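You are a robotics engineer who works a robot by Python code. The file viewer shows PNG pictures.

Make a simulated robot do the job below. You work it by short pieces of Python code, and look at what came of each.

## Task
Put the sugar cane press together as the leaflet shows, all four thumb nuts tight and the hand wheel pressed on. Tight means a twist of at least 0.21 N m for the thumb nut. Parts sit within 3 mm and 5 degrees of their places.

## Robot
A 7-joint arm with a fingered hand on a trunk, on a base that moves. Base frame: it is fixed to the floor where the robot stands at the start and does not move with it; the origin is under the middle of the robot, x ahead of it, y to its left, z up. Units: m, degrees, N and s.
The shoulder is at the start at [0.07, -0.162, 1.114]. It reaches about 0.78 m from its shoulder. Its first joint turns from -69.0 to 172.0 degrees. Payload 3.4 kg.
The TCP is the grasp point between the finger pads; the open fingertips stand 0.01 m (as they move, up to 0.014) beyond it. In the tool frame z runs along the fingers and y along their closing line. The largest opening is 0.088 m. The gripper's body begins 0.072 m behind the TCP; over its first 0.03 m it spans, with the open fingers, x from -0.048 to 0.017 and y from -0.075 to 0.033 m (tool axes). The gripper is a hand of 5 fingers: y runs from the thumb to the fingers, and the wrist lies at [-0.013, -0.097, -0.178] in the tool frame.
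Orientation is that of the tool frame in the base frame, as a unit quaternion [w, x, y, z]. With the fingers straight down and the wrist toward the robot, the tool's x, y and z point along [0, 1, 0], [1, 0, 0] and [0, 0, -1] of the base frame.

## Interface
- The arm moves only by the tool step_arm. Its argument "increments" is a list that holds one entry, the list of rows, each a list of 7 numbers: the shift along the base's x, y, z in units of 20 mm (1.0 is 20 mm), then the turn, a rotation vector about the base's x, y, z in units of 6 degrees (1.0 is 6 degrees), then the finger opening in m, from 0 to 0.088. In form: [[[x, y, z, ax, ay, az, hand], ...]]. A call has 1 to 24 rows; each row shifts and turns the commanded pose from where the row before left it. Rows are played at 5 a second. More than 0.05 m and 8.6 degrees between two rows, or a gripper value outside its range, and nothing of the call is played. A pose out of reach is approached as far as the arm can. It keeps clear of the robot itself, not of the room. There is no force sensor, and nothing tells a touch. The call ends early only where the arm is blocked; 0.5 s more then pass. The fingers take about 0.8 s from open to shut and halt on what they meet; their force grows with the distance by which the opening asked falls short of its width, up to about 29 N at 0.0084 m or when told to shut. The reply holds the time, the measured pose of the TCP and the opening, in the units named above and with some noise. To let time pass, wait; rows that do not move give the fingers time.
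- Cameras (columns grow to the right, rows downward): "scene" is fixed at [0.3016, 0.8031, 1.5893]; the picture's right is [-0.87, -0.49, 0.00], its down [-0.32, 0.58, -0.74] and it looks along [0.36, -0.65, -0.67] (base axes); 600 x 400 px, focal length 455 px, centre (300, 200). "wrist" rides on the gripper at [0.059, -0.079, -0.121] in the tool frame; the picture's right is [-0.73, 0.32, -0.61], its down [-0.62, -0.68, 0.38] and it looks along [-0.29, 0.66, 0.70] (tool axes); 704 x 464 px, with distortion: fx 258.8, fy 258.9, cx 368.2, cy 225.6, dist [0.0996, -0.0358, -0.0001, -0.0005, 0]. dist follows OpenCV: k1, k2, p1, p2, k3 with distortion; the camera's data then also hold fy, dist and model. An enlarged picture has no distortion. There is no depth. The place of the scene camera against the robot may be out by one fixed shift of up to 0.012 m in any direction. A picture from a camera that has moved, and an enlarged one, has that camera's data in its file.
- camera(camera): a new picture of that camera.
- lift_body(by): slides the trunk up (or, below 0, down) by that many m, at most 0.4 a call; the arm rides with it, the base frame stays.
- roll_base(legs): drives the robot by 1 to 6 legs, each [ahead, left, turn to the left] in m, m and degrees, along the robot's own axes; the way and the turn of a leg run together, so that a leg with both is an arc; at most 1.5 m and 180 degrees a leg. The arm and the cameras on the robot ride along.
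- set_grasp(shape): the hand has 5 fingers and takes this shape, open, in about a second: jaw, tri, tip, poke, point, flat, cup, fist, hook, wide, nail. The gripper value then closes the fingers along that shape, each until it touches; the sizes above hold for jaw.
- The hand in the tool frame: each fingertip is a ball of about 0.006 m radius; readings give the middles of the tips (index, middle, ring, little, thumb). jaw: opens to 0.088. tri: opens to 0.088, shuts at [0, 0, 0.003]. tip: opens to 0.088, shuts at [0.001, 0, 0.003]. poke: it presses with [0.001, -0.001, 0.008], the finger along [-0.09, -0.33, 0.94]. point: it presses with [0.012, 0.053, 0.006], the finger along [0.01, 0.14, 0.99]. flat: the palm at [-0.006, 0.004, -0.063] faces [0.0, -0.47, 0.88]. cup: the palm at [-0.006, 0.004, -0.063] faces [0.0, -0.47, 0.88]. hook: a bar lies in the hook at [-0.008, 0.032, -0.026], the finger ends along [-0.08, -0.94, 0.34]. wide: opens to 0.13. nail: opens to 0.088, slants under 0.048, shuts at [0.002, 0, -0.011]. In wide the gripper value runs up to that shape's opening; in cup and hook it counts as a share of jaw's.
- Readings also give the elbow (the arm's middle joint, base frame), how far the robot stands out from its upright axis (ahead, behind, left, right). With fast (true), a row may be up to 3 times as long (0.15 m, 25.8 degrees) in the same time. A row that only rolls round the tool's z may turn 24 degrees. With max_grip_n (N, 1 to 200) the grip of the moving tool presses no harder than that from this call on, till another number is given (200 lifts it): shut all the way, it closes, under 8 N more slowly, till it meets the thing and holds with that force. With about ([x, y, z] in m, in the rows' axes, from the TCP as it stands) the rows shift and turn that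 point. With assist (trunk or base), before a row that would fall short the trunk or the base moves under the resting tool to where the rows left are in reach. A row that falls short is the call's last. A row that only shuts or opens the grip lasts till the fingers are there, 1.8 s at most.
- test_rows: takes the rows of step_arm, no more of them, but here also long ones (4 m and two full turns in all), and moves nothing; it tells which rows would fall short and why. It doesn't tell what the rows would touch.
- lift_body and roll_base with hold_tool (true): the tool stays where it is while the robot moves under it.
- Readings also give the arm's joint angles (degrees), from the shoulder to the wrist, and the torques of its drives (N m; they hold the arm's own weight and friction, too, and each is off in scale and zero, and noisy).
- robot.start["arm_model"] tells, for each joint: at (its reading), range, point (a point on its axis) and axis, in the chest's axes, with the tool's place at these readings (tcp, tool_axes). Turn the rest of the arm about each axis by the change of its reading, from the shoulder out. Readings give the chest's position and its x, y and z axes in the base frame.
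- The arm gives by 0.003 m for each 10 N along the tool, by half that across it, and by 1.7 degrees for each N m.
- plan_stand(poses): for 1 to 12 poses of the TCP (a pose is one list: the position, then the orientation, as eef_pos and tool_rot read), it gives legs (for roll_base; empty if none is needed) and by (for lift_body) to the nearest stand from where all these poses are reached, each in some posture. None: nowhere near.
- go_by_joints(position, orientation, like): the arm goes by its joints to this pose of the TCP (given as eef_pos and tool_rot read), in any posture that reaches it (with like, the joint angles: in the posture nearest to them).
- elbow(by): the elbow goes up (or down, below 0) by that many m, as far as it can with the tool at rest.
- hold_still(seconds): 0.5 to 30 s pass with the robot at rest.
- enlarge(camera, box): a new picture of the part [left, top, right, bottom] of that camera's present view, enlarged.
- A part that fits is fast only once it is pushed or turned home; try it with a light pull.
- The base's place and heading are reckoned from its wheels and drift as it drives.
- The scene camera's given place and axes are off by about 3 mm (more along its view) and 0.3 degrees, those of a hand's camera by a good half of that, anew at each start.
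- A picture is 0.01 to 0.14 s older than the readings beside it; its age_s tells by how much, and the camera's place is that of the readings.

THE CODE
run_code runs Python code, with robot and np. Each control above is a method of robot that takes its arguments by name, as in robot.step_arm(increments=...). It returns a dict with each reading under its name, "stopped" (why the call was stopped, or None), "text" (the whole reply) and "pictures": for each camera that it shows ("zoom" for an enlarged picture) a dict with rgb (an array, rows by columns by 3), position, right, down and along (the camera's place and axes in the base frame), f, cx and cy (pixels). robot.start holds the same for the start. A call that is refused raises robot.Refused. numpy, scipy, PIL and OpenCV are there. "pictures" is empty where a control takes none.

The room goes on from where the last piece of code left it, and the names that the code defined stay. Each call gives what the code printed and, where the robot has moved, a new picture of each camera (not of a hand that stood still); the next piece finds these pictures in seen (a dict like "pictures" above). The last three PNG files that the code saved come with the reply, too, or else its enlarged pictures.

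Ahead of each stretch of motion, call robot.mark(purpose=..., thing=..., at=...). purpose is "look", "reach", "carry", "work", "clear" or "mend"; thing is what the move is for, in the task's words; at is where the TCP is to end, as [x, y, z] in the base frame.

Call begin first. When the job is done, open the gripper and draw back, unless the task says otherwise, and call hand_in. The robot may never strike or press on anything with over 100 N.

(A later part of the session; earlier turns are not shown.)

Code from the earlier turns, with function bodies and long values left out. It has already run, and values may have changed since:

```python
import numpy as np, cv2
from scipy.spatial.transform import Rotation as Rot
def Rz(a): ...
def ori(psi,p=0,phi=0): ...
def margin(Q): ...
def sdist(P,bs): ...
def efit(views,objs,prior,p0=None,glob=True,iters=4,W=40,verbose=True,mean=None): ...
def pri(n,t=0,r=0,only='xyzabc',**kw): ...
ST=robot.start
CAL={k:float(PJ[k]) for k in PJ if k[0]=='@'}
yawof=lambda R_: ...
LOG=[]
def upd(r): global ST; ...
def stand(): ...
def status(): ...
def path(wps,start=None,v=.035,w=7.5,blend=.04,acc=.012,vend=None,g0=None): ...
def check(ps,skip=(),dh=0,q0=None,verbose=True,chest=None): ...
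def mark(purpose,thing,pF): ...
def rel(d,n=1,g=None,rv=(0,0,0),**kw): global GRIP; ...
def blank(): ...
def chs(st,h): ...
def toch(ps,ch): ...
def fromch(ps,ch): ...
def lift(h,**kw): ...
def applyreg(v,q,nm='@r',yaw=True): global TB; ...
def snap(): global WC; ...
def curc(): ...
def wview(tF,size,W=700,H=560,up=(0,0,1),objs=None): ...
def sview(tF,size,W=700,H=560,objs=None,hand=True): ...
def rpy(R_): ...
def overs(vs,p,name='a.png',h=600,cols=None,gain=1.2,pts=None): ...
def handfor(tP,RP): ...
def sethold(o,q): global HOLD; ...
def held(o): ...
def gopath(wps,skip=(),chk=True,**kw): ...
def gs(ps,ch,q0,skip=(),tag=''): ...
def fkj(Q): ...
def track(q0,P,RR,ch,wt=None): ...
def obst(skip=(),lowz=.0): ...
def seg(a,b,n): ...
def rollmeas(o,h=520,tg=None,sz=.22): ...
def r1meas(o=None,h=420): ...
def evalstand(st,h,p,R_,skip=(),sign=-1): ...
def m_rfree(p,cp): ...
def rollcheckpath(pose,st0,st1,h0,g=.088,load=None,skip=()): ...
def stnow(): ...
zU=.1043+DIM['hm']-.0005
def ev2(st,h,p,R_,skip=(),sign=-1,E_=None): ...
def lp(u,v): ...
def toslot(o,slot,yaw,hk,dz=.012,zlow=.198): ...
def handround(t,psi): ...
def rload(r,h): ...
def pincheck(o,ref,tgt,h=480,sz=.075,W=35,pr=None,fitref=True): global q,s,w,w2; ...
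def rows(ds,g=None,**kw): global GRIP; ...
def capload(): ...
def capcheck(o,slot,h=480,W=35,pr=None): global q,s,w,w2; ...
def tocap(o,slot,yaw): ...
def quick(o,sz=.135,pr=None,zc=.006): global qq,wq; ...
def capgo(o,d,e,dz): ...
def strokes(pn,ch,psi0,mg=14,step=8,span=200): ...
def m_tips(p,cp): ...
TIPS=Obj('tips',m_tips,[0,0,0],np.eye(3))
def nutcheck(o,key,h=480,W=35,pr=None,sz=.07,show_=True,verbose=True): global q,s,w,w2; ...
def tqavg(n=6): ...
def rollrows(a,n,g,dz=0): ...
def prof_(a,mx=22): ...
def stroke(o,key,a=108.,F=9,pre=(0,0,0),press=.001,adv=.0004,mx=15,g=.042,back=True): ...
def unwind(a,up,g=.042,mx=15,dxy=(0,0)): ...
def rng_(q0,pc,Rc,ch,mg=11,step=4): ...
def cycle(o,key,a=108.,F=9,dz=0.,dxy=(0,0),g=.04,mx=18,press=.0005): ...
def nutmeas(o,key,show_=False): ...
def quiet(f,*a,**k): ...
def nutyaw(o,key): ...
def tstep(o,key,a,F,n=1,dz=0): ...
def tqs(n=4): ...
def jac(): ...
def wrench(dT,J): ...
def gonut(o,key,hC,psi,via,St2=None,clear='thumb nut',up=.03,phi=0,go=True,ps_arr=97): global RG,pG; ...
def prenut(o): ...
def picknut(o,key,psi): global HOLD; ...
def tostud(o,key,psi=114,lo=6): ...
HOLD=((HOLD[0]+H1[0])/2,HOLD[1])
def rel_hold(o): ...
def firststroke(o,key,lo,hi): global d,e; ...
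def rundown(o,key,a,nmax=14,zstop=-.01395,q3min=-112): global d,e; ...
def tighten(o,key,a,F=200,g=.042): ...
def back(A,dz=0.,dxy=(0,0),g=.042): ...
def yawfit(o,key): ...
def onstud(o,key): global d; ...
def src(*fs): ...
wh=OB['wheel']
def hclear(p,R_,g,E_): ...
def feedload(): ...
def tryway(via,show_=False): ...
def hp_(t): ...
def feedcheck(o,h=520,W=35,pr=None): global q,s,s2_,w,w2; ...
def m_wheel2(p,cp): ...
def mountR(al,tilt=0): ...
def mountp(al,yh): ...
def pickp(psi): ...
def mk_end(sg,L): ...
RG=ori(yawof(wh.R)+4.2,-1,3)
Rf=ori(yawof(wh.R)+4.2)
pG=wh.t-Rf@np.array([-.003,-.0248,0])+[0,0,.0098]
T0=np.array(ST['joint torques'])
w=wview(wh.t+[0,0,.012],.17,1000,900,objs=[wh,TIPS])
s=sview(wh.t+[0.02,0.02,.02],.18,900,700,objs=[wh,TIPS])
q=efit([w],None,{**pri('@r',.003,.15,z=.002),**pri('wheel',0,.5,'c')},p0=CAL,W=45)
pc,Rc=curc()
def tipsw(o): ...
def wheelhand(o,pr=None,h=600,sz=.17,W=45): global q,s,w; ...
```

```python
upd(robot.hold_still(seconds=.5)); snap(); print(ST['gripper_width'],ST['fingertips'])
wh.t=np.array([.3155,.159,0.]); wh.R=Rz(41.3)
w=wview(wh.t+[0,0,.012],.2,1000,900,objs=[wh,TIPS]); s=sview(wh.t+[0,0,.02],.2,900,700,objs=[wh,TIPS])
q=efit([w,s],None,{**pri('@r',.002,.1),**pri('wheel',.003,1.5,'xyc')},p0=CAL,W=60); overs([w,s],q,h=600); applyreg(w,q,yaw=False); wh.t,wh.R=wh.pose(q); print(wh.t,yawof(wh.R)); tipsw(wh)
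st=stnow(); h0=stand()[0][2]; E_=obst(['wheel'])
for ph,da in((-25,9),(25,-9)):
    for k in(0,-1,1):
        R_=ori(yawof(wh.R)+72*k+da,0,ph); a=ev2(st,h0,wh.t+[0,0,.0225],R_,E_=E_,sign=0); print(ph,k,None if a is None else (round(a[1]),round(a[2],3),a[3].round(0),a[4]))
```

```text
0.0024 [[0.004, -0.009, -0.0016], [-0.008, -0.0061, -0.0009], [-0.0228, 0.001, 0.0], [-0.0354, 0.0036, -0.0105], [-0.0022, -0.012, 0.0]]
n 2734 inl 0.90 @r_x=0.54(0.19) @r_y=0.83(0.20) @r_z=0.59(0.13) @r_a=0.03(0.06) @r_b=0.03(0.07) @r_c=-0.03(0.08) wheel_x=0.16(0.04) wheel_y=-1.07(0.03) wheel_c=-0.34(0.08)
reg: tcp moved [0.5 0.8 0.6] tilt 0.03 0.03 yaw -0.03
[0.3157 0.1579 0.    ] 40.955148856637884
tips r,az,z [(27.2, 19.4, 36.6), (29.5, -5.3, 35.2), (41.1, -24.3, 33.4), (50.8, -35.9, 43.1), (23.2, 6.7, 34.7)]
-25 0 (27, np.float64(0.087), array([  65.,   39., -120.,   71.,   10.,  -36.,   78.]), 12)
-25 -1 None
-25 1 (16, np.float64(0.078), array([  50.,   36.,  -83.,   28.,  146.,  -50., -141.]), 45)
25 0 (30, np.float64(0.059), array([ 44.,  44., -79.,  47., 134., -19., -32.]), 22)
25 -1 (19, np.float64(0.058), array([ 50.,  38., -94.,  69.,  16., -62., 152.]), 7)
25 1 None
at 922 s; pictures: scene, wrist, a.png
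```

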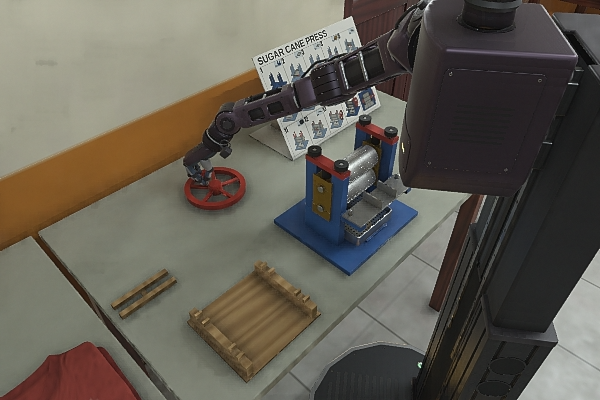

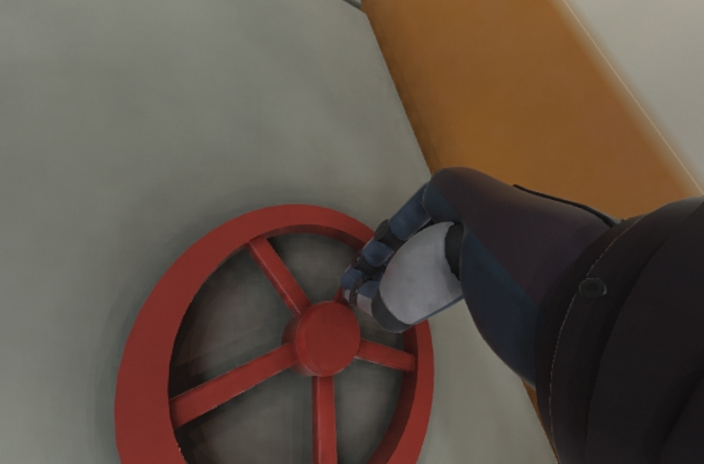

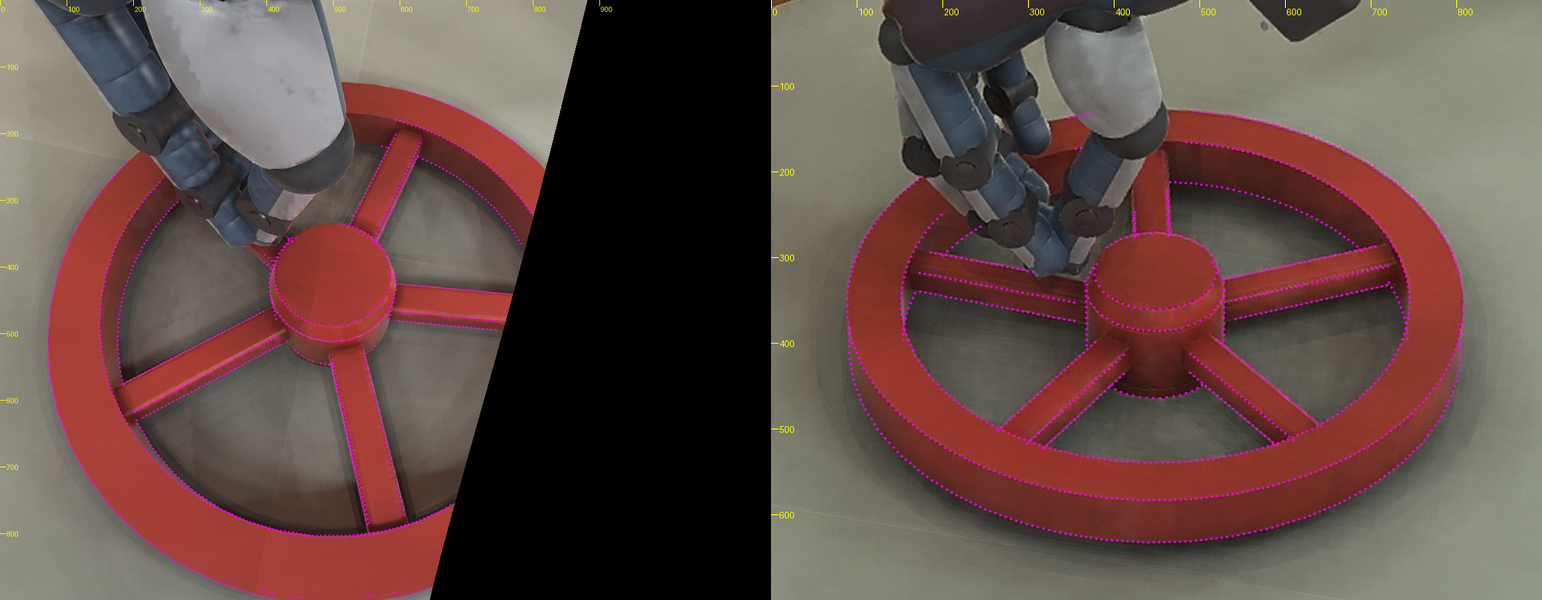

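```python
def Rmount(be):
    x=np.array([np.cos(np.radians(be)),0,np.sin(np.radians(be))]); z=np.array([0,-1.,0]); return np.c_[x,np.cross(z,x),z]
TRI=np.array([[.0068,.022,.003],[-.0078,.022,.0028],[0,-.0225,.0028]])
def zgrasp(sg,ph=24,zm=.0232):
    R_=ori(yawof(wh.R)+sg*9,0,-sg*ph); up_=1 if sg>0 else 0
    T=TRI@R_.T; mid=((T[0]+T[1])/2+T[2])/2; lat=Rz(yawof(wh.R)+sg*9+90)@[1,0,0]
    p_=wh.t-mid*[1,1,0]+sg*.0015*lat; p_[2]=zm-T[up_][2]
    print('tips',[(round(float(np.hypot(*v[:2]))*1000,1),round(float(np.degrees(np.arctan2(v[1],v[0]))),1),round(float(v[1])*1000,1),round(float(v[2])*1000,1)) for v in (p_+T-wh.t)@wh.R]); return p_,R_
q0=np.array(ST['joint angles']); pc,Rc=curc()
for sg in(1,-1):
    p_,R_=zgrasp(sg); ps=path([(p_+[0,0,.05],R_,.05),(p_,R_,.05)],start=(pc,Rc)); check(ps,['wheel']); gs(ps,stand(),q0)
    HOLD=(R_.T@(wh.t-p_),R_.T@wh.R)
    for be in(-90,-54,-18,18,54):
        out=[]
        for S in((-.36,0,0),(-.38,-.06,5),(-.42,-.12,10),(-.40,-.2,10)):
            a=[ev2(S,h0,*handfor((0,yh,zU),Rmount(be)),E_=E_,sign=-1) for yh in(-.175,-.122)]
            out.append(None if None in a else (round(min(x[1] for x in a)),a[1][4],a[1][3].round(0).astype(int).tolist()))
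        print('  ',sg,be,out)
blank()
```

```text
tips [(23.6, 28.5, 11.3, 17.1), (22.9, -4.6, -1.8, 23.2), (22.3, -175.5, -1.8, 20.0)]
rows 7 margin 33 bad [] {'wrist': (0.0991, 'plate', 7), 'arm': (-0.0008, 'nut20', 7), 'fing': (0.0127, 'table', 7)} q [ 29.  37. -50.  71.  10. -42.  23.]
           margin  33@4/7 j6 step 15 q4min  49  [ 29.  37. -50.  71.  10. -42.  23.]
   1 -90 [(21, 8, [65, 60, -106, 90, 138, -53, 59]), (26, 10, [64, 59, -104, 94, 136, -47, 66]), (25, 11, [64, 54, -103, 89, 137, -44, 70]), (28, 14, [69, 45, -110, 95, 134, -31, 81])]
   1 -54 [(27, 15, [62, 70, -107, 107, 135, -22, 32]), (29, 17, [67, 67, -114, 110, 127, -12, 46]), (28, 18, [72, 60, -119, 108, 115, -6, 66]), (29, 19, [62, 51, -106, 112, 38, -16, 143])]
   1 -18 [(26, 20, [56, 72, -113, 111, -118, -20, -106]), (27, 26, [61, 67, -120, 115, -85, -24, -136]), (25, 25, [15, 61, -58, 113, -12, -8, 142]), (27, 23, [22, 50, -68, 117, -13, -23, 141])]
   1 18 [(26, 20, [46, 65, -114, 101, -116, -55, -139]), (27, 24, [-21, 9, 14, 105, 105, -53, -39]), (30, 25, [-16, 7, 10, 104, 100, -45, -37]), (27, 13, [-13, 23, -23, 107, 127, -10, -58])]
   1 54 [None, (10, 2, [-15, 18, 1, 84, 147, -65, -101]), (16, 8, [-11, 12, 1, 83, 144, -60, -102]), (22, 7, [-12, 3, -3, 86, 136, -55, -105])]
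tips [(22.8, 3.7, 1.5, 23.2), (23.8, -29.7, -11.8, 17.4), (22.3, 174.3, 2.2, 20.6)]
rows 7 margin 46 bad [] {'wrist': (0.086, 'leaf', 7), 'arm': (0.0155, 'nut20', 7), 'fing': (0.0078, 'table', 7), 'palm': (0.1204, 'wallback', 1)} q [ 31.  38. -41.  48.  92. -31. -17.]
           margin  46@3/7 j6 step  7 q4min  48  [ 30.  38. -38.  48.  89. -32. -17.]
   -1 -90 [(29, 16, [55, 74, -104, 115, 127, -14, 107]), (25, 16, [4, 64, -43, 119, 81, -31, 147]), (28, 10, [68, 62, -119, 116, 9, -7, -120]), (24, 9, [67, 49, -118, 120, -2, -22, -104])]
   -1 -54 [(26, 22, [51, 70, -118, 110, -108, -29, -49]), (29, 29, [49, 65, -116, 114, -86, -31, -70]), (25, 30, [-18, 6, 10, 113, 66, -56, 88]), (26, 27, [52, 46, -117, 115, -51, -44, -97])]
   -1 -18 [(24, 20, [27, 60, -96, 92, -125, -55, -64]), (26, 24, [-20, 9, 11, 95, 113, -54, 18]), (29, 27, [-16, 6, 7, 94, 111, -45, 18]), (26, 26, [35, 41, -104, 96, -90, -55, -98])]
   -1 18 [None, None, (8, 0, [14, 36, -63, 65, -148, -69, -75]), (15, 6, [16, 29, -69, 69, -142, -63, -87])]
   -1 54 [None, None, None, None]
at 922 s; pictures: z.png
```

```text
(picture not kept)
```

```python
def armclr(Q,ch,E_):
    _,_,PS,_=fkj(Q); PS=PS@ch[1].T+ch[0]; u=np.linspace(0,1,10)[:,None,None]
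    fa=PS[:,3]*(1-u)+PS[:,5]*u; ua=PS[:,1]*(1-u)+PS[:,3]*u
    return min(sdist(fa,E_).min()-.042,sdist(ua,E_).min()-.055),PS[-1,3]
def trk(q,ch,L):
    Ps=[];Rs=[]
    for a,b in zip(L[:-1],L[1:]):
        n=int(max(2,np.linalg.norm(a[0]-b[0])/.03,np.degrees(Rot.from_matrix(a[1]@b[1].T).magnitude())/6)); u,v=seg(a,b,n); Ps.append(u); Rs.append(v)
    Q,PS,ER=track(q,np.concatenate(Ps)[None],np.concatenate(Rs)[None],ch); return Q[0],ER[0].max()
for sg in(1,-1):
  p_,R_=zgrasp(sg); HOLD=(R_.T@(wh.t-p_),R_.T@wh.R)
  for h in((.54,.56,.58) if sg>0 else (.51,.53)):
    ch=chs(st,h); Q,er=trk(q0,ch,[(pc+[0,0,h-h0],Rc),(p_+[0,0,.05],R_),(p_,R_)]); print(sg,h,'pick',Q[-1].round(0),'m',margin(Q).min().round(0),'clr',round(armclr(Q,ch,E_)[0],3),round(er,4))
    mid=(np.array([.20,.15,.30]),Rz(-8)@R_); Q1,er=trk(Q[-1],ch,[(p_,R_),(p_+[0,0,.1],R_),mid])
    if h in(.56,.53):
      for S in((-.36,0,0),(-.38,-.06,5),(-.42,-.12,10),(-.40,-.2,0),(-.44,-.25,10)):
        c2=chs(S,h); m2=fromch(toch([(*mid,0)],ch),c2)[0][:2]
        for be in(-90,-54,-18,18):
            a=handfor((0,-.20,zU),Rmount(be)); b=handfor((0,-.122,zU),Rmount(be))
            Q2,e2=trk(Q1[-1],c2,[m2,a]); Q3,e3=trk(Q2[-1],c2,[a,b]); print('     ',S,be,'m %.0f %.0f'%(margin(Q2).min(),margin(Q3).min()),'q6 %.0f %.0f'%(np.abs(Q2[:,5]).min(),np.abs(Q3[:,5]).min()),'clr %.3f'%armclr(np.vstack([Q2,Q3]),c2,E_)[0],Q3[-1].round(0),round(max(e2,e3),3))
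blank()
```

```text
tips [(23.6, 28.5, 11.3, 17.1), (22.9, -4.6, -1.8, 23.2), (22.3, -175.5, -1.8, 20.0)]
1 0.54 pick [ 31.  34. -55.  62.   7. -35.  28.] m 36.0 clr 0.028 0.0001
1 0.56 pick [ 30.  31. -54.  56.   5. -31.  28.] m 40.0 clr 0.042 0.0001
      (-0.36, 0, 0) -90 m -20 -15 q6 98 93 clr 0.138 [ 12.  35. -17.  81.  86. -93.  69.] 0.0
      (-0.36, 0, 0) -54 m -15 22 q6 61 56 clr 0.140 [ -1.  48. -22.  98.  92. -56.  47.] 0.0
      (-0.36, 0, 0) -18 m -12 32 q6 19 23 clr 0.137 [-10.  54. -29. 101. 127. -23. -12.] 0.001
      (-0.36, 0, 0) 18 m -9 34 q6 4 41 clr 0.132 [ -4.  53. -45.  88.  17.  41.  73.] 0.0
      (-0.38, -0.06, 5) -90 m -20 -11 q6 95 90 clr 0.138 [ 11.  32. -15.  84.  83. -90.  75.] 0.0
      (-0.38, -0.06, 5) -54 m -15 26 q6 58 53 clr 0.140 [ -1.  44. -22. 101.  83. -53.  57.] 0.0
      (-0.38, -0.06, 5) -18 m -12 35 q6 11 10 clr 0.137 [ -4.  54. -39. 104. 123. -10.  -5.] 0.001
      (-0.38, -0.06, 5) 18 m -9 43 q6 2 32 clr 0.132 [-10.  45. -35.  92.  11.  32.  74.] 0.0
      (-0.42, -0.12, 10) -90 m -21 -10 q6 93 89 clr 0.138 [ 15.  26. -14.  80.  78. -89.  79.] 0.0
      (-0.42, -0.12, 10) -54 m -16 25 q6 57 55 clr 0.140 [  3.  37. -21.  98.  75. -55.  64.] 0.0
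      (-0.42, -0.12, 10) -18 m -12 41 q6 8 1 clr 0.141 [  9.  54. -54. 103.  84.   1.  40.] 0.045
      (-0.42, -0.12, 10) 18 m -10 51 q6 0 25 clr 0.132 [ -7.  38. -33.  91.  11.  25.  71.] 0.0
      (-0.4, -0.2, 0) -90 m -28 -13 q6 96 92 clr 0.138 [ 19.   7. -20.  77.  62. -92.  82.] 0.0
      (-0.4, -0.2, 0) -54 m -17 16 q6 66 64 clr 0.140 [  9.  16. -28.  97.  56. -64.  69.] 0.0
      (-0.4, -0.2, 0) -18 m -14 42 q6 19 22 clr 0.137 [  3.  24. -39. 101.  49. -26.  52.] 0.0
      (-0.4, -0.2, 0) 18 m -11 50 q6 4 16 clr 0.132 [  5.  27. -52.  90.  22.  16.  54.] 0.0
      (-0.44, -0.25, 10) -90 m -25 -9 q6 92 87 clr 0.138 [ 23.   8. -16.  72.  63. -87.  84.] 0.0
      (-0.44, -0.25, 10) -54 m -17 20 q6 62 60 clr 0.140 [ 12.  16. -24.  92.  54. -60.  73.] 0.0
      (-0.44, -0.25, 10) -18 m -14 44 q6 17 22 clr 0.137 [  4.  21. -33.  97.  41. -26.  59.] 0.0
      (-0.44, -0.25, 10) 18 m -11 43 q6 2 14 clr 0.132 [  2.  20. -38.  86.  10.  14.  62.] 0.0
1 0.58 pick [ 31.  27. -53.  47.   3. -26.  28.] m 43.0 clr 0.04 0.0001
tips [(22.8, 3.7, 1.5, 23.2), (23.8, -29.7, -11.8, 17.4), (22.3, 174.3, 2.2, 20.6)]
-1 0.51 pick [ 30.  38. -39.  48.  90. -32. -17.] m 46.0 clr 0.012 0.0001
-1 0.53 pick [ 32.  33. -36.  40.  94. -32. -27.] m 38.0 clr 0.029 0.0002
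      (-0.36, 0, 0) -90 m 18 32 q6 39 31 clr 0.135 [  5.  67. -46. 112. 102. -31. 122.] 0.0
      (-0.36, 0, 0) -54 m 13 16 q6 17 17 clr 0.137 [-14.  57. -32. 106. 144. -17.  41.] 0.0
      (-0.36, 0, 0) -18 m 1 2 q6 10 44 clr 0.086 [-17.  36. -18.  86. 160. -44. -11.] 0.003
      (-0.36, 0, 0) 18 m -16 -8 q6 9 83 clr 0.019 [ -2.  22. -11.  55. 156. -83. -40.] 0.043
      (-0.38, -0.06, 5) -90 m 18 29 q6 31 28 clr 0.135 [  6.  63. -47. 115.  83. -28. 143.] 0.0
      (-0.38, -0.06, 5) -54 m 18 29 q6 11 6 clr 0.137 [-12.  54. -36. 110. 131.  -6.  54.] 0.0
      (-0.38, -0.06, 5) -18 m 17 20 q6 6 41 clr 0.086 [-19.  24.  -7.  90. 141. -41.  -1.] 0.056
      (-0.38, -0.06, 5) 18 m -14 -9 q6 5 86 clr 0.019 [ 27.  39. -96.  60.  51.  86.  98.] 0.01
      (-0.42, -0.12, 10) -90 m 18 17 q6 33 33 clr 0.135 [  6.  53. -40. 113.  71. -35. 155.] 0.0
      (-0.42, -0.12, 10) -54 m 18 36 q6 7 5 clr 0.138 [  7.  55. -58. 108. 118.   9.  76.] 0.002
      (-0.42, -0.12, 10) -18 m 18 28 q6 0 50 clr 0.086 [ 24.  49. -88.  88.  69.  50. 102.] 0.002
      (-0.42, -0.12, 10) 18 m -7 -2 q6 2 79 clr 0.019 [ 25.  34. -86.  57.  49.  79.  99.] 0.001
      (-0.4, -0.2, 0) -90 m 15 15 q6 54 55 clr 0.135 [  8.  25. -39. 111.  51. -57. 157.] 0.0
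      (-0.4, -0.2, 0) -54 m 17 36 q6 18 23 clr 0.137 [ -5.  21. -35. 106.  45. -27. 120.] 0.001
      (-0.4, -0.2, 0) -18 m 18 44 q6 5 34 clr 0.086 [ 21.  31. -80.  87.  65.  34.  94.] 0.001
      (-0.4, -0.2, 0) 18 m 5 8 q6 4 71 clr 0.019 [ 28.  18. -91.  54.  47.  71.  94.] 0.002
      (-0.44, -0.25, 10) -90 m 18 11 q6 52 54 clr 0.135 [ 10.  24. -35. 106.  48. -55. 161.] 0.0
      (-0.44, -0.25, 10) -54 m 18 39 q6 19 24 clr 0.137 [ -4.  16. -28. 103.  38. -27. 125.] 0.0
      (-0.44, -0.25, 10) -18 m 18 49 q6 2 26 clr 0.086 [ 12.  26. -59.  83.  56.  26.  98.] 0.0
      (-0.44, -0.25, 10) 18 m 9 12 q6 3 68 clr 0.019 [ 24.  16. -74.  47.  39.  68.  98.] 0.0
at 922 s; pictures: z.png
```

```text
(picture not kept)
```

```python
pG,RG=zgrasp(-1); mark('mend','hand wheel',pG)
lift(.532); upd(robot.set_grasp(shape='tri')); GRIP=.088; GMAX=.088; snap()
gopath([(pG+[0,0,.026],RG,.050)],['wheel'],v=.02,w=6); status()
w=wview(wh.t+[0,0,.015],.15,1000,900,objs=[wh,TIPS]); s=sview(wh.t+[0,0,.03],.16,900,700,objs=[wh,TIPS])
q=efit([w],None,{**pri('@r',.003,.15,z=.002),**pri('wheel',0,.3,'c')},p0=CAL,W=45); overs([w,s],q,h=600); applyreg(w,q,yaw=False); print(ST['fingertips']); tipsw(wh)
```

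```text
tips [(22.8, 3.7, 1.5, 23.2), (23.8, -29.7, -11.8, 17.4), (22.3, 174.3, 2.2, 20.6)]
rows 5 margin 47 bad [] {'fing': (0.0338, 'table', 5), 'wrist': (0.0932, 'leaf', 5), 'arm': (0.0257, 'nut20', 5), 'palm': (0.1304, 'wallback', 4)} q [ 29.  37. -34.  51.  84. -34. -14.]
  miss cam [ 1.5  1.  -0.6] eef [ 1.9  2.  -1.4] deg [0.24 0.01 0.02]
t 927.0 tcp [0.3191 0.158  0.0478] ang [32.05  0.11 24.05] open 0.0536 q [30.9, 39.0, -40.5, 50.7, 88.7, -31.4, -13.6] elbow [ 0.072 -0.079  0.321] chest [-0.3    0.076  0.529] 35.0 stopped None
n 1679 inl 0.82 @r_x=0.04(0.22) @r_y=0.01(0.26) @r_z=0.95(0.12) @r_a=-0.02(0.06) @r_b=-0.06(0.07) @r_c=-0.03(0.13) wheel_c=0.11(0.14)
reg: tcp moved [ 0.2 -0.1  1. ] tilt -0.02 -0.06 yaw -0.03
[[0.0066, 0.0317, 0.0034], [-0.0069, 0.0317, 0.0041], [-0.0211, -0.0067, -0.0459], [-0.0311, -0.0066, -0.0517], [0.0002, -0.0332, 0.0029]]
tips r,az,z [(34.2, -0.8, 49.3), (34.6, -20.9, 43.1), (40.9, -105.4, 82.8), (52.3, -103.9, 84.0), (31.0, 173.2, 47.0)]
at 927 s; pictures: scene, wrist, a.png
```

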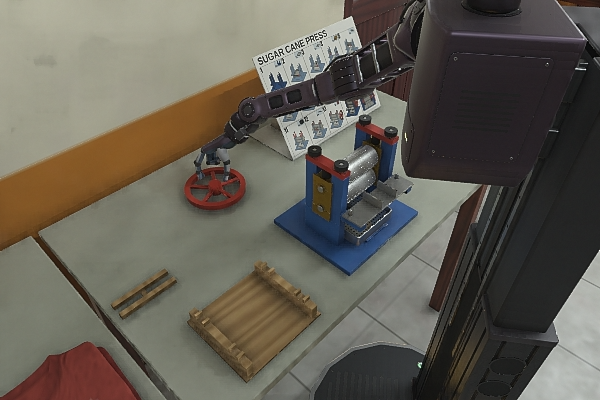

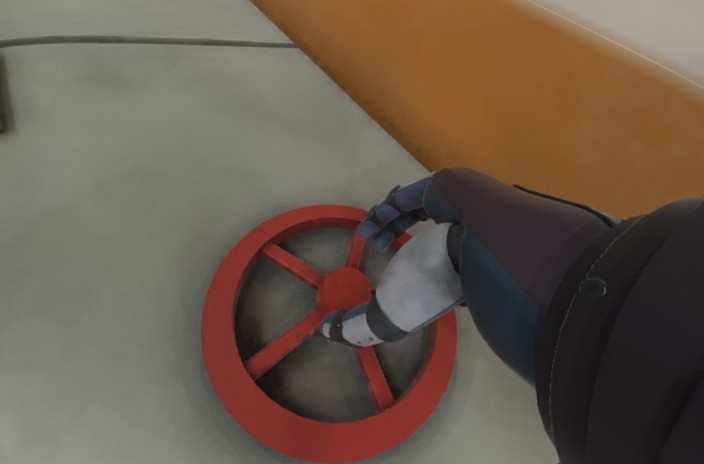

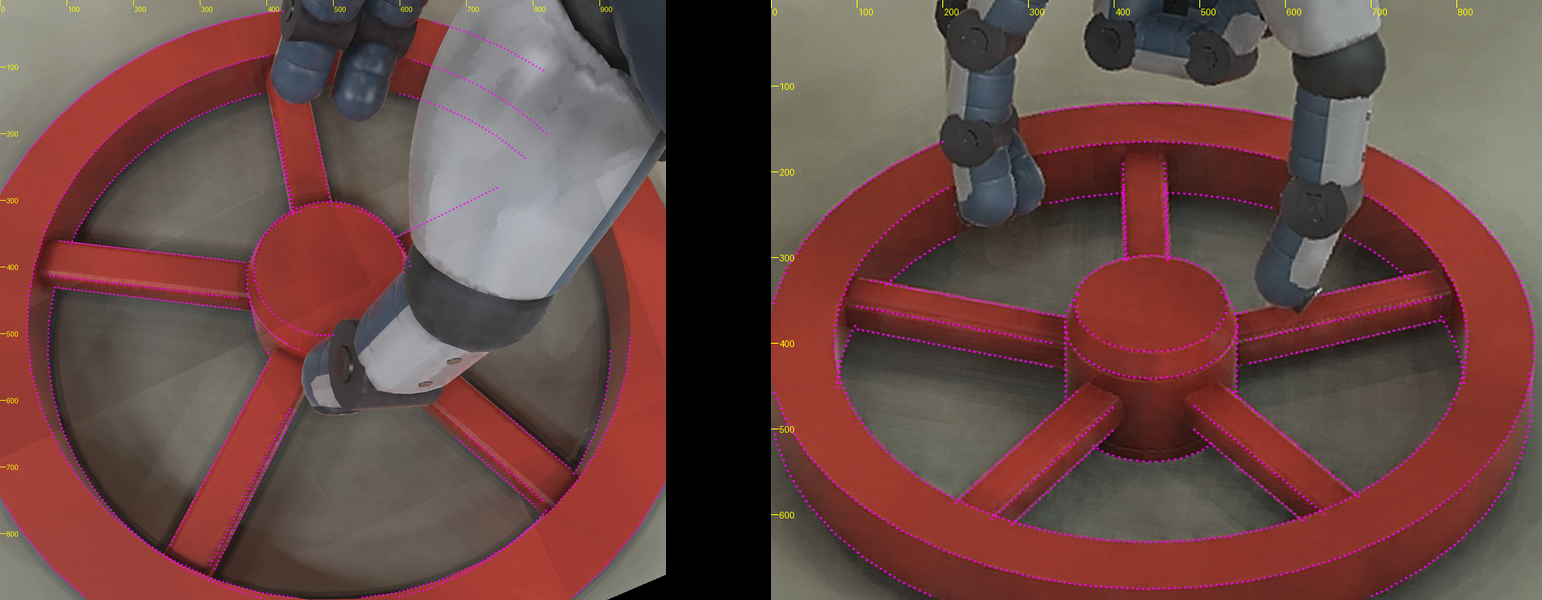

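```python
wh.t,wh.R=wh.pose(q); TRI=np.array([[.0066,.022,.0032],[-.0072,.022,.0036],[0,-.0225,.0028]]); pG,RG=zgrasp(-1); pG=pG+Rz(yawof(wh.R))@[0,-.0004,.0004]
pc,Rc=curc()
gopath([(pG+[0,0,.012],Rc,.05),(pG,Rc,.05)],chk=False,v=.012,acc=.006); T0=np.array(ST['joint torques'])
w=wview(wh.t+[0,0,.015],.12,1000,900,objs=[wh,TIPS]); s=sview(wh.t+[0,0,.025],.12,900,700,objs=[wh,TIPS])
q=efit([w],None,{**pri('@r',.002,.15,z=.002),**pri('wheel',0,.3,'c')},p0=CAL,W=45); overs([w,s],q,h=600); applyreg(w,q,yaw=False); print(ST['fingertips']); tipsw(wh)
```

```text
tips [(22.7, 2.9, 1.2, 23.2), (23.6, -28.2, -11.1, 17.2), (22.3, 174.8, 2.0, 20.9)]
  miss cam [ 0.1 -0.8  2.3] eef [-0.7  0.5  2.1] deg [-0.1  -0.18  0.06]
n 1418 inl 0.70 @r_x=0.11(0.19) @r_y=0.42(0.21) @r_z=-0.37(0.12) @r_a=0.03(0.05) @r_b=-0.02(0.07) @r_c=-0.01(0.13) wheel_c=0.04(0.14)
reg: tcp moved [ 0.2  0.5 -0.3] tilt 0.03 -0.02 yaw -0.01
[[0.0077, 0.0304, 0.0032], [-0.007, 0.0313, 0.0029], [-0.0216, -0.0057, -0.046], [-0.0301, -0.0074, -0.0517], [-0.0005, -0.0317, 0.0035]]
tips r,az,z [(31.2, 0.0, 26.2), (32.9, -24.3, 20.5), (42.2, -106.4, 59.0), (52.5, -106.8, 60.8), (31.4, 175.5, 22.3)]
at 928 s; pictures: scene, wrist, a.png
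```

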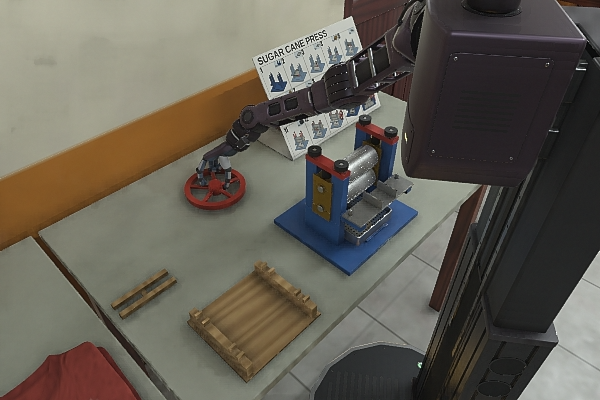

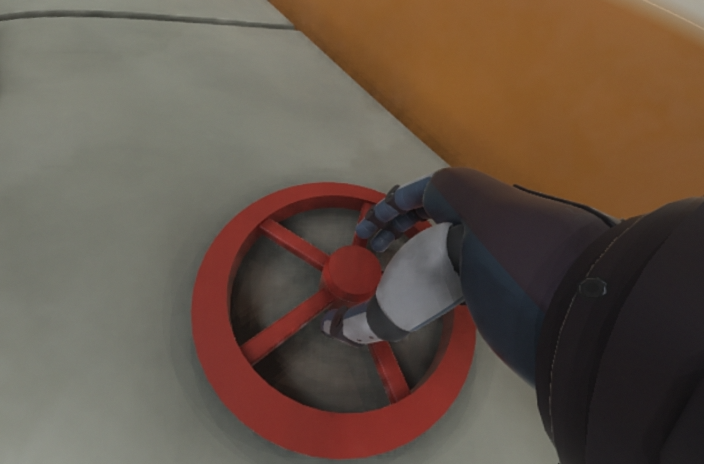

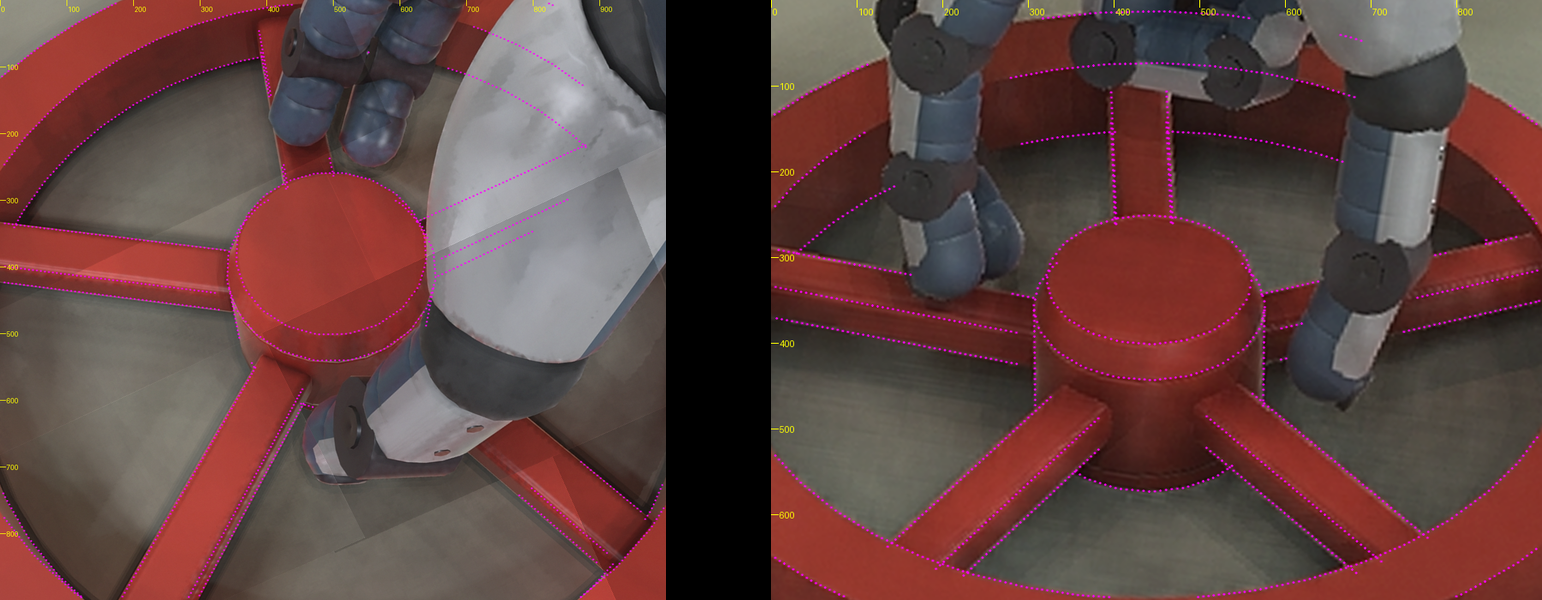

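```python
print(wrench(T0-np.array(LOG[-2][2]),jac())[0].round(2))
rows([(0,0,-.0018,0,0,0,.046),(0,0,-.0014,0,0,0,.044)]); T1=np.array(ST['joint torques']); print(wrench(T1-T0,jac())[0].round(2)); tipsw(wh)
w=wview(wh.t+[0,0,.015],.12,1000,900,objs=[wh,TIPS]); s=sview(wh.t+[0,0,.025],.12,900,700,objs=[wh,TIPS])
q=efit([w],None,{**pri('@r',.002,.15,z=.002),**pri('wheel',0,.3,'c')},p0=CAL,W=45); overs([w,s],q,h=600); applyreg(w,q,yaw=False); print(ST['fingertips']); tipsw(wh)
```

```text
[-0.67  0.66 -2.76 -0.02 -0.02 -0.07]
[ 0.03 -0.17 -3.56 -0.03  0.03  0.  ]
tips r,az,z [(23.3, 2.3, 25.9), (26.5, -28.1, 19.7), (42.7, -107.2, 59.3), (53.2, -106.5, 60.9), (25.2, 178.7, 22.2)]
n 1320 inl 0.45 @r_x=-1.52(0.24) @r_y=-2.55(0.27) @r_z=-3.31(0.16) @r_a=0.33(0.09) @r_b=0.07(0.09) @r_c=-0.14(0.13) wheel_c=0.52(0.14)
reg: tcp moved [-1.6 -2.  -3.2] tilt 0.33 0.07 yaw -0.14
[[0.0079, 0.0228, 0.003], [-0.0067, 0.025, 0.0032], [-0.021, -0.0057, -0.047], [-0.0299, -0.0065, -0.0528], [-0.0008, -0.025, 0.0026]]
tips r,az,z [(20.8, 1.4, 22.7), (24.6, -31.7, 16.5), (43.9, -110.1, 56.1), (54.4, -108.9, 57.7), (27.7, 179.7, 19.1)]
at 929 s; pictures: scene, wrist, a.png
```

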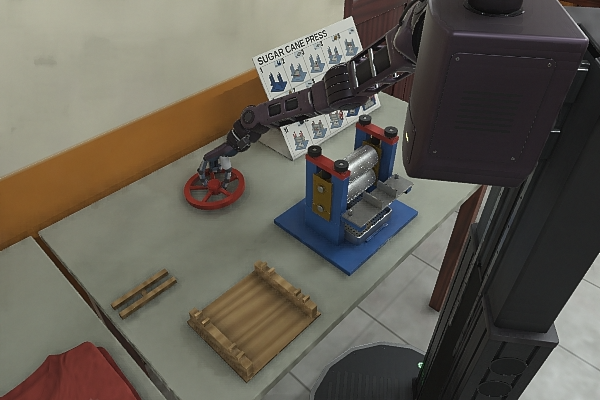

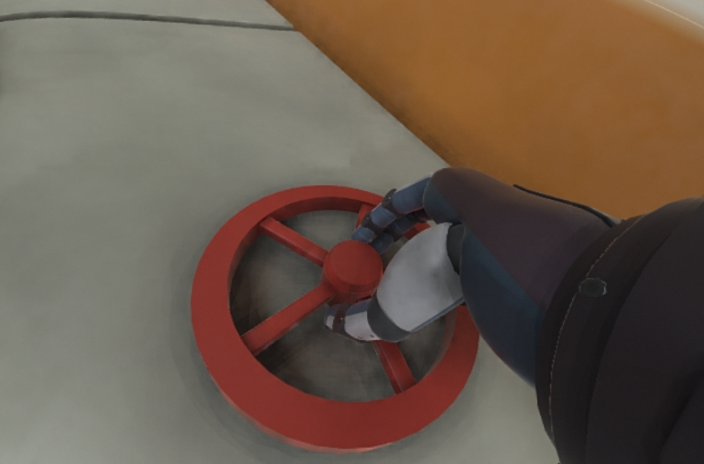

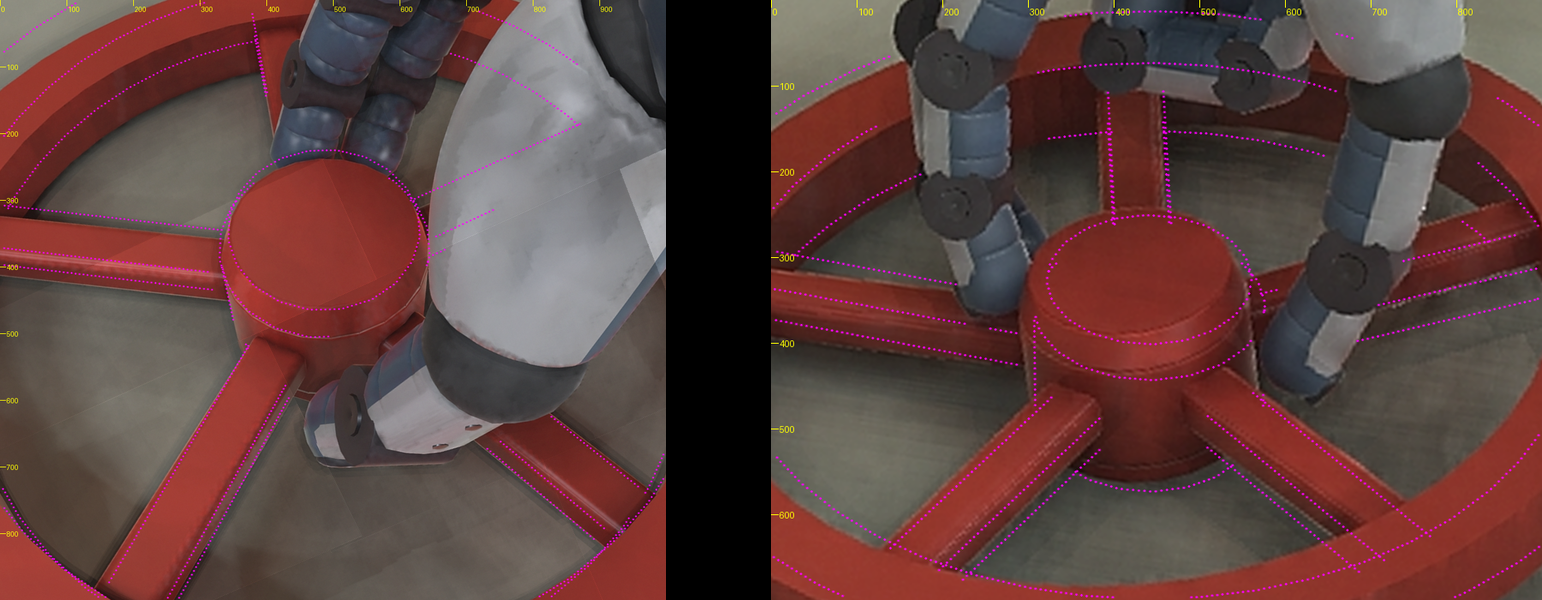

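```python
TB=w['TB']; wh.R=Rz(40.96)
ax=Rz(40.96+90-5)@np.array([1.,0,0]); wh.R=Rot.from_rotvec(np.radians(5.5)*ax).as_matrix()@wh.R; wh.t=np.array([.3157,.1579,.0016])
wheelhand(wh,sz=.16,pr=pri('wheel',.002,2.5))
```

```text
n 3019 inl 0.83 @r_x=-0.18(0.39) @r_y=0.21(0.29) @r_z=-0.10(0.42) @r_a=0.01(0.06) @r_b=-0.06(0.06) @r_c=0.08(0.07) wheel_x=-0.07(0.41) wheel_y=0.55(0.25) wheel_z=0.29(0.39) wheel_a=-0.90(0.05) wheel_b=-0.83(0.04) wheel_c=0.38(0.07)
reg: tcp moved [-0.1  0.3 -0. ] tilt 0.01 -0.06 yaw 0.08
[0.3156 0.1584 0.0019] [-0.75  5.44 41.25] hold [-0.006  -0.0001  0.0228] [24.97  5.7 ]
tips r,az,z [(20.8, 1.2, 26.0), (25.0, -31.1, 19.7), (45.4, -113.7, 55.3), (55.9, -112.0, 56.6), (27.1, 179.3, 17.9)]
at 929 s; pictures: a.png
```

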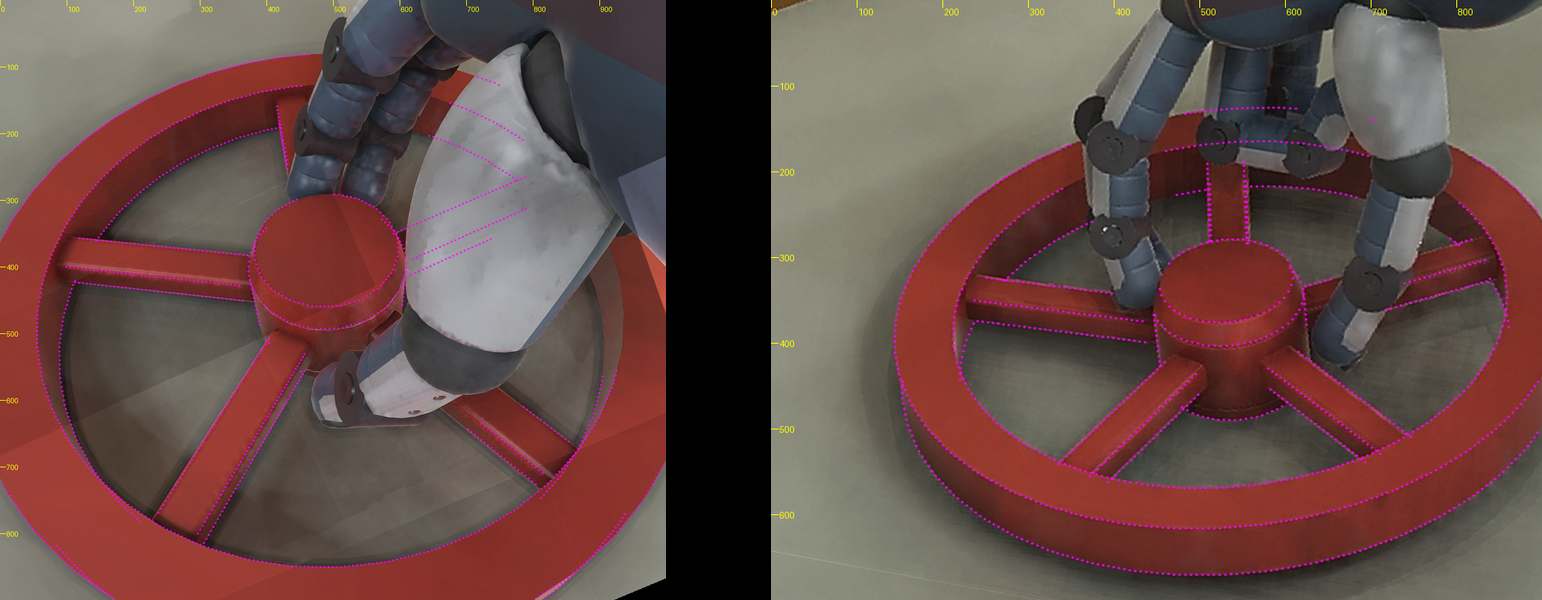

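```python
rel([0,0,0],1,g=0.,max_grip_n=28); snap(); T2=np.array(ST['joint torques']); print(ST['gripper_width'],ST['fingertips'],wrench(T2-T1,jac())[0].round(2))
wheelhand(wh,sz=.16,pr=pri('wheel',.002,3),W=60)
```

```text
0.0277 [[0.0083, 0.0219, 0.0027], [-0.0078, 0.0176, 0.003], [-0.0211, -0.0061, -0.0476], [-0.0303, -0.0071, -0.0538], [-0.0006, -0.0189, 0.0021]] [ 0.41  1.19  0.59  0.03 -0.03  0.05]
n 2948 inl 0.84 @r_x=0.12(0.40) @r_y=-0.05(0.29) @r_z=-0.12(0.42) @r_a=-0.01(0.06) @r_b=-0.06(0.06) @r_c=0.08(0.07) wheel_x=-0.03(0.42) wheel_y=0.12(0.26) wheel_z=0.00(0.39) wheel_a=-0.06(0.05) wheel_b=-0.02(0.05) wheel_c=-0.16(0.07)
reg: tcp moved [ 0.2  0.  -0. ] tilt -0.01 -0.06 yaw 0.08
[0.3156 0.1586 0.0019] [-0.81  5.47 41.08] hold [-0.0058 -0.0006  0.0228] [24.97  5.75]
tips r,az,z [(20.4, 1.7, 26.4), (19.5, -41.8, 18.6), (45.9, -113.4, 55.7), (56.9, -111.8, 57.2), (20.7, -177.3, 18.9)]
at 931 s; pictures: scene, wrist, a.png
```

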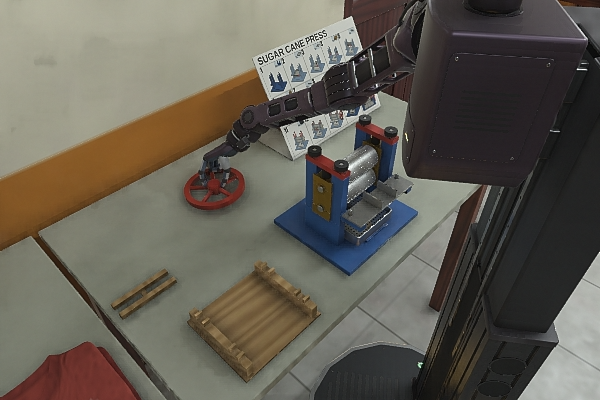

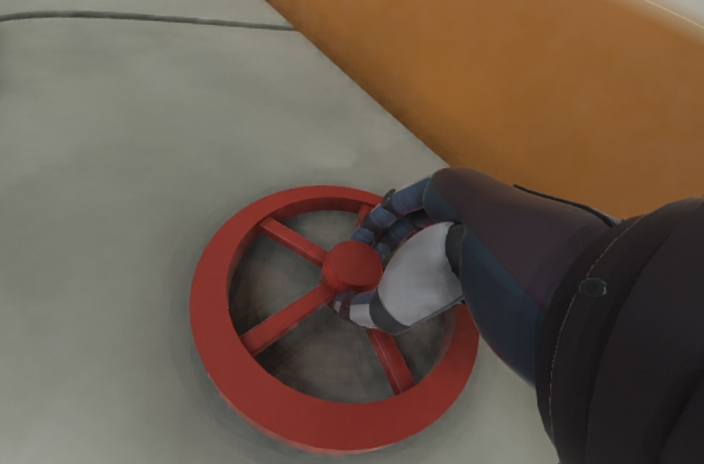

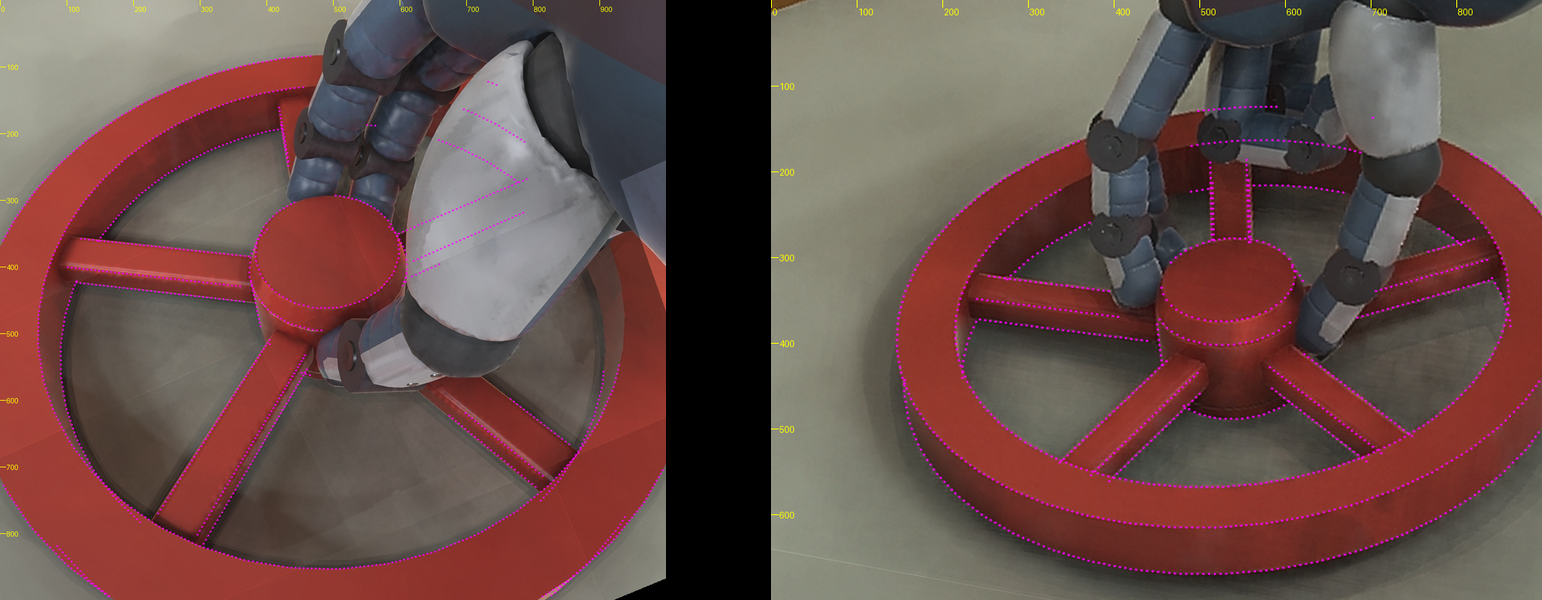

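```python
mark('carry','hand wheel',handfor((0,-.1266,zU),Rmount(-90))[0])
H0=(HOLD[0].copy(),HOLD[1].copy())
rows([(0,0,.003,0,0,0,0.),(0,0,.004,0,0,0,0.),(0,0,.004,0,0,0,0.),(0,0,.003,0,0,0,0.)])
T3=np.array(ST['joint torques']); print(ST['gripper_width'],ST['fingertips'],wrench(T3-np.array(LOG[-5][2]),jac())[0].round(2),wrench(T3-T2,jac())[0].round(2)); held(wh); wheelhand(wh,sz=.17,pr=pri('wheel',.003,4),W=60)
```

```text
0.0225 [[0.0086, 0.0208, 0.0031], [-0.0067, 0.0177, 0.0043], [-0.0207, -0.005, -0.0551], [-0.0319, -0.0033, -0.0585], [-0.0005, -0.0184, 0.0026]] [-0.67 -0.71  3.97 -0.   -0.03 -0.09] [-0.7  -2.51  9.94  0.01 -0.01 -0.07]
n 2930 inl 0.83 @r_x=0.52(0.40) @r_y=-0.19(0.30) @r_z=0.24(0.42) @r_a=-0.02(0.06) @r_b=-0.01(0.06) @r_c=0.03(0.08) wheel_x=-0.30(0.41) wheel_y=1.48(0.26) wheel_z=-0.08(0.39) wheel_a=1.00(0.05) wheel_b=1.62(0.05) wheel_c=2.53(0.08)
reg: tcp moved [ 0.5 -0.2  0.2] tilt -0.02 -0.01 yaw 0.03
[0.3141 0.1607 0.0105] [ 0.88  6.43 43.98] hold [-0.0043 -0.0004  0.0238] [23.65  6.54]
tips r,az,z [(18.6, -2.4, 26.4), (19.1, -44.6, 18.7), (49.2, -116.0, 64.0), (60.2, -111.6, 62.6), (20.9, -177.0, 18.7)]
at 932 s; pictures: scene, wrist, a.png
```

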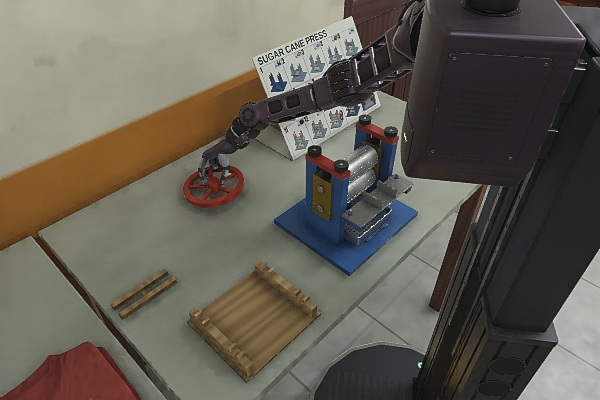

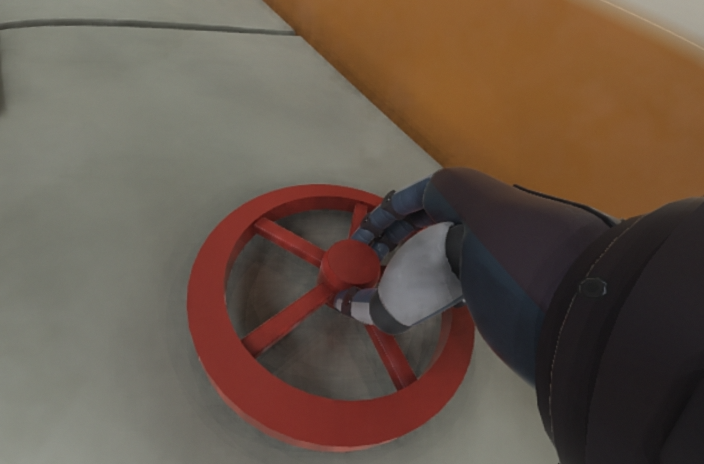

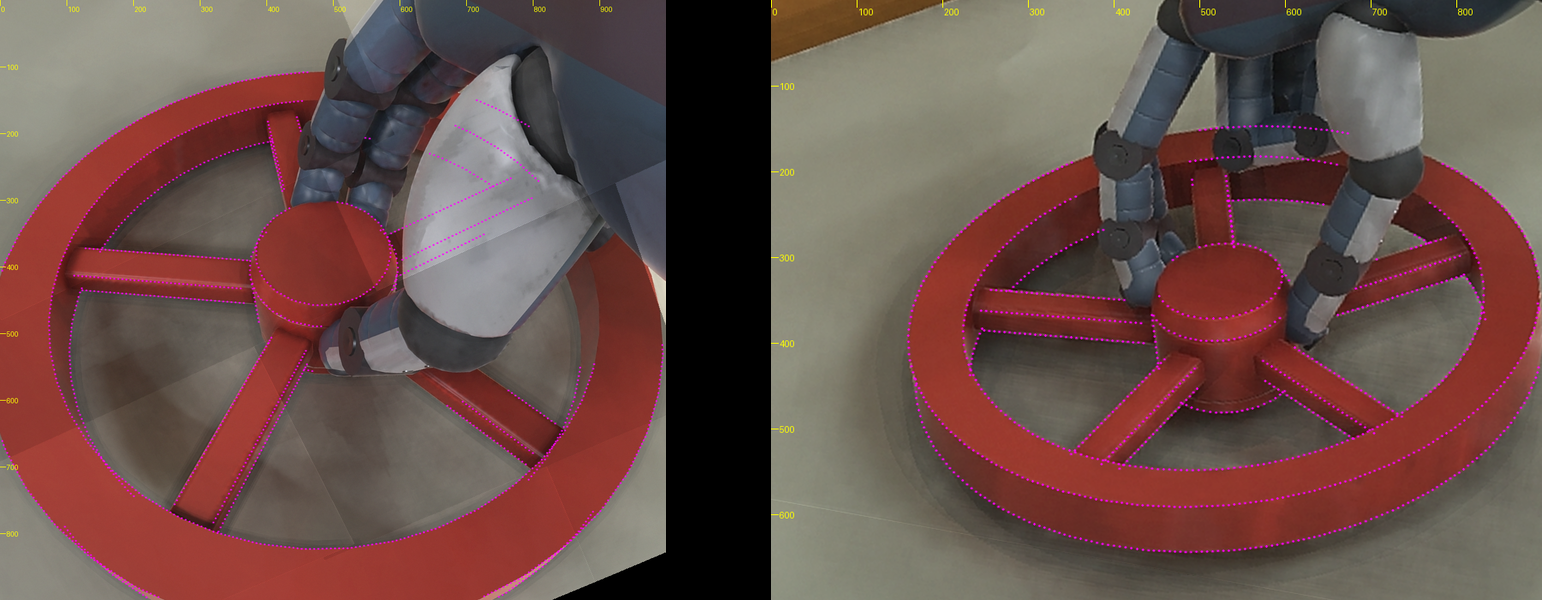

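```python
upd(robot.hold_still(seconds=2)); snap(); print(ST['gripper_width'],ST['fingertips']); held(wh); wheelhand(wh,sz=.17,pr=pri('wheel',.002,3),W=45)
```

```text
0.022 [[0.0071, 0.0207, 0.0034], [-0.0072, 0.0179, 0.0038], [-0.0214, -0.0037, -0.0551], [-0.0319, -0.0033, -0.0585], [0.0005, -0.0182, 0.0026]]
n 2945 inl 0.84 @r_x=-0.28(0.40) @r_y=0.14(0.30) @r_z=0.18(0.42) @r_a=-0.02(0.06) @r_b=-0.01(0.06) @r_c=0.04(0.08) wheel_x=-1.00(0.42) wheel_y=0.83(0.26) wheel_z=0.44(0.39) wheel_a=-0.59(0.05) wheel_b=0.76(0.04) wheel_c=-3.09(0.08)
reg: tcp moved [-0.3  0.2  0.2] tilt -0.02 -0.01 yaw 0.04
[0.3131 0.1612 0.0109] [ 0.92  7.37 40.89] hold [-0.0033 -0.0007  0.024 ] [23.35  7.51]
tips r,az,z [(18.2, -5.6, 25.6), (20.1, -45.0, 19.0), (50.3, -112.0, 63.7), (61.0, -109.1, 62.5), (20.8, -174.0, 18.5)]
at 934 s; pictures: scene, wrist, a.png
```

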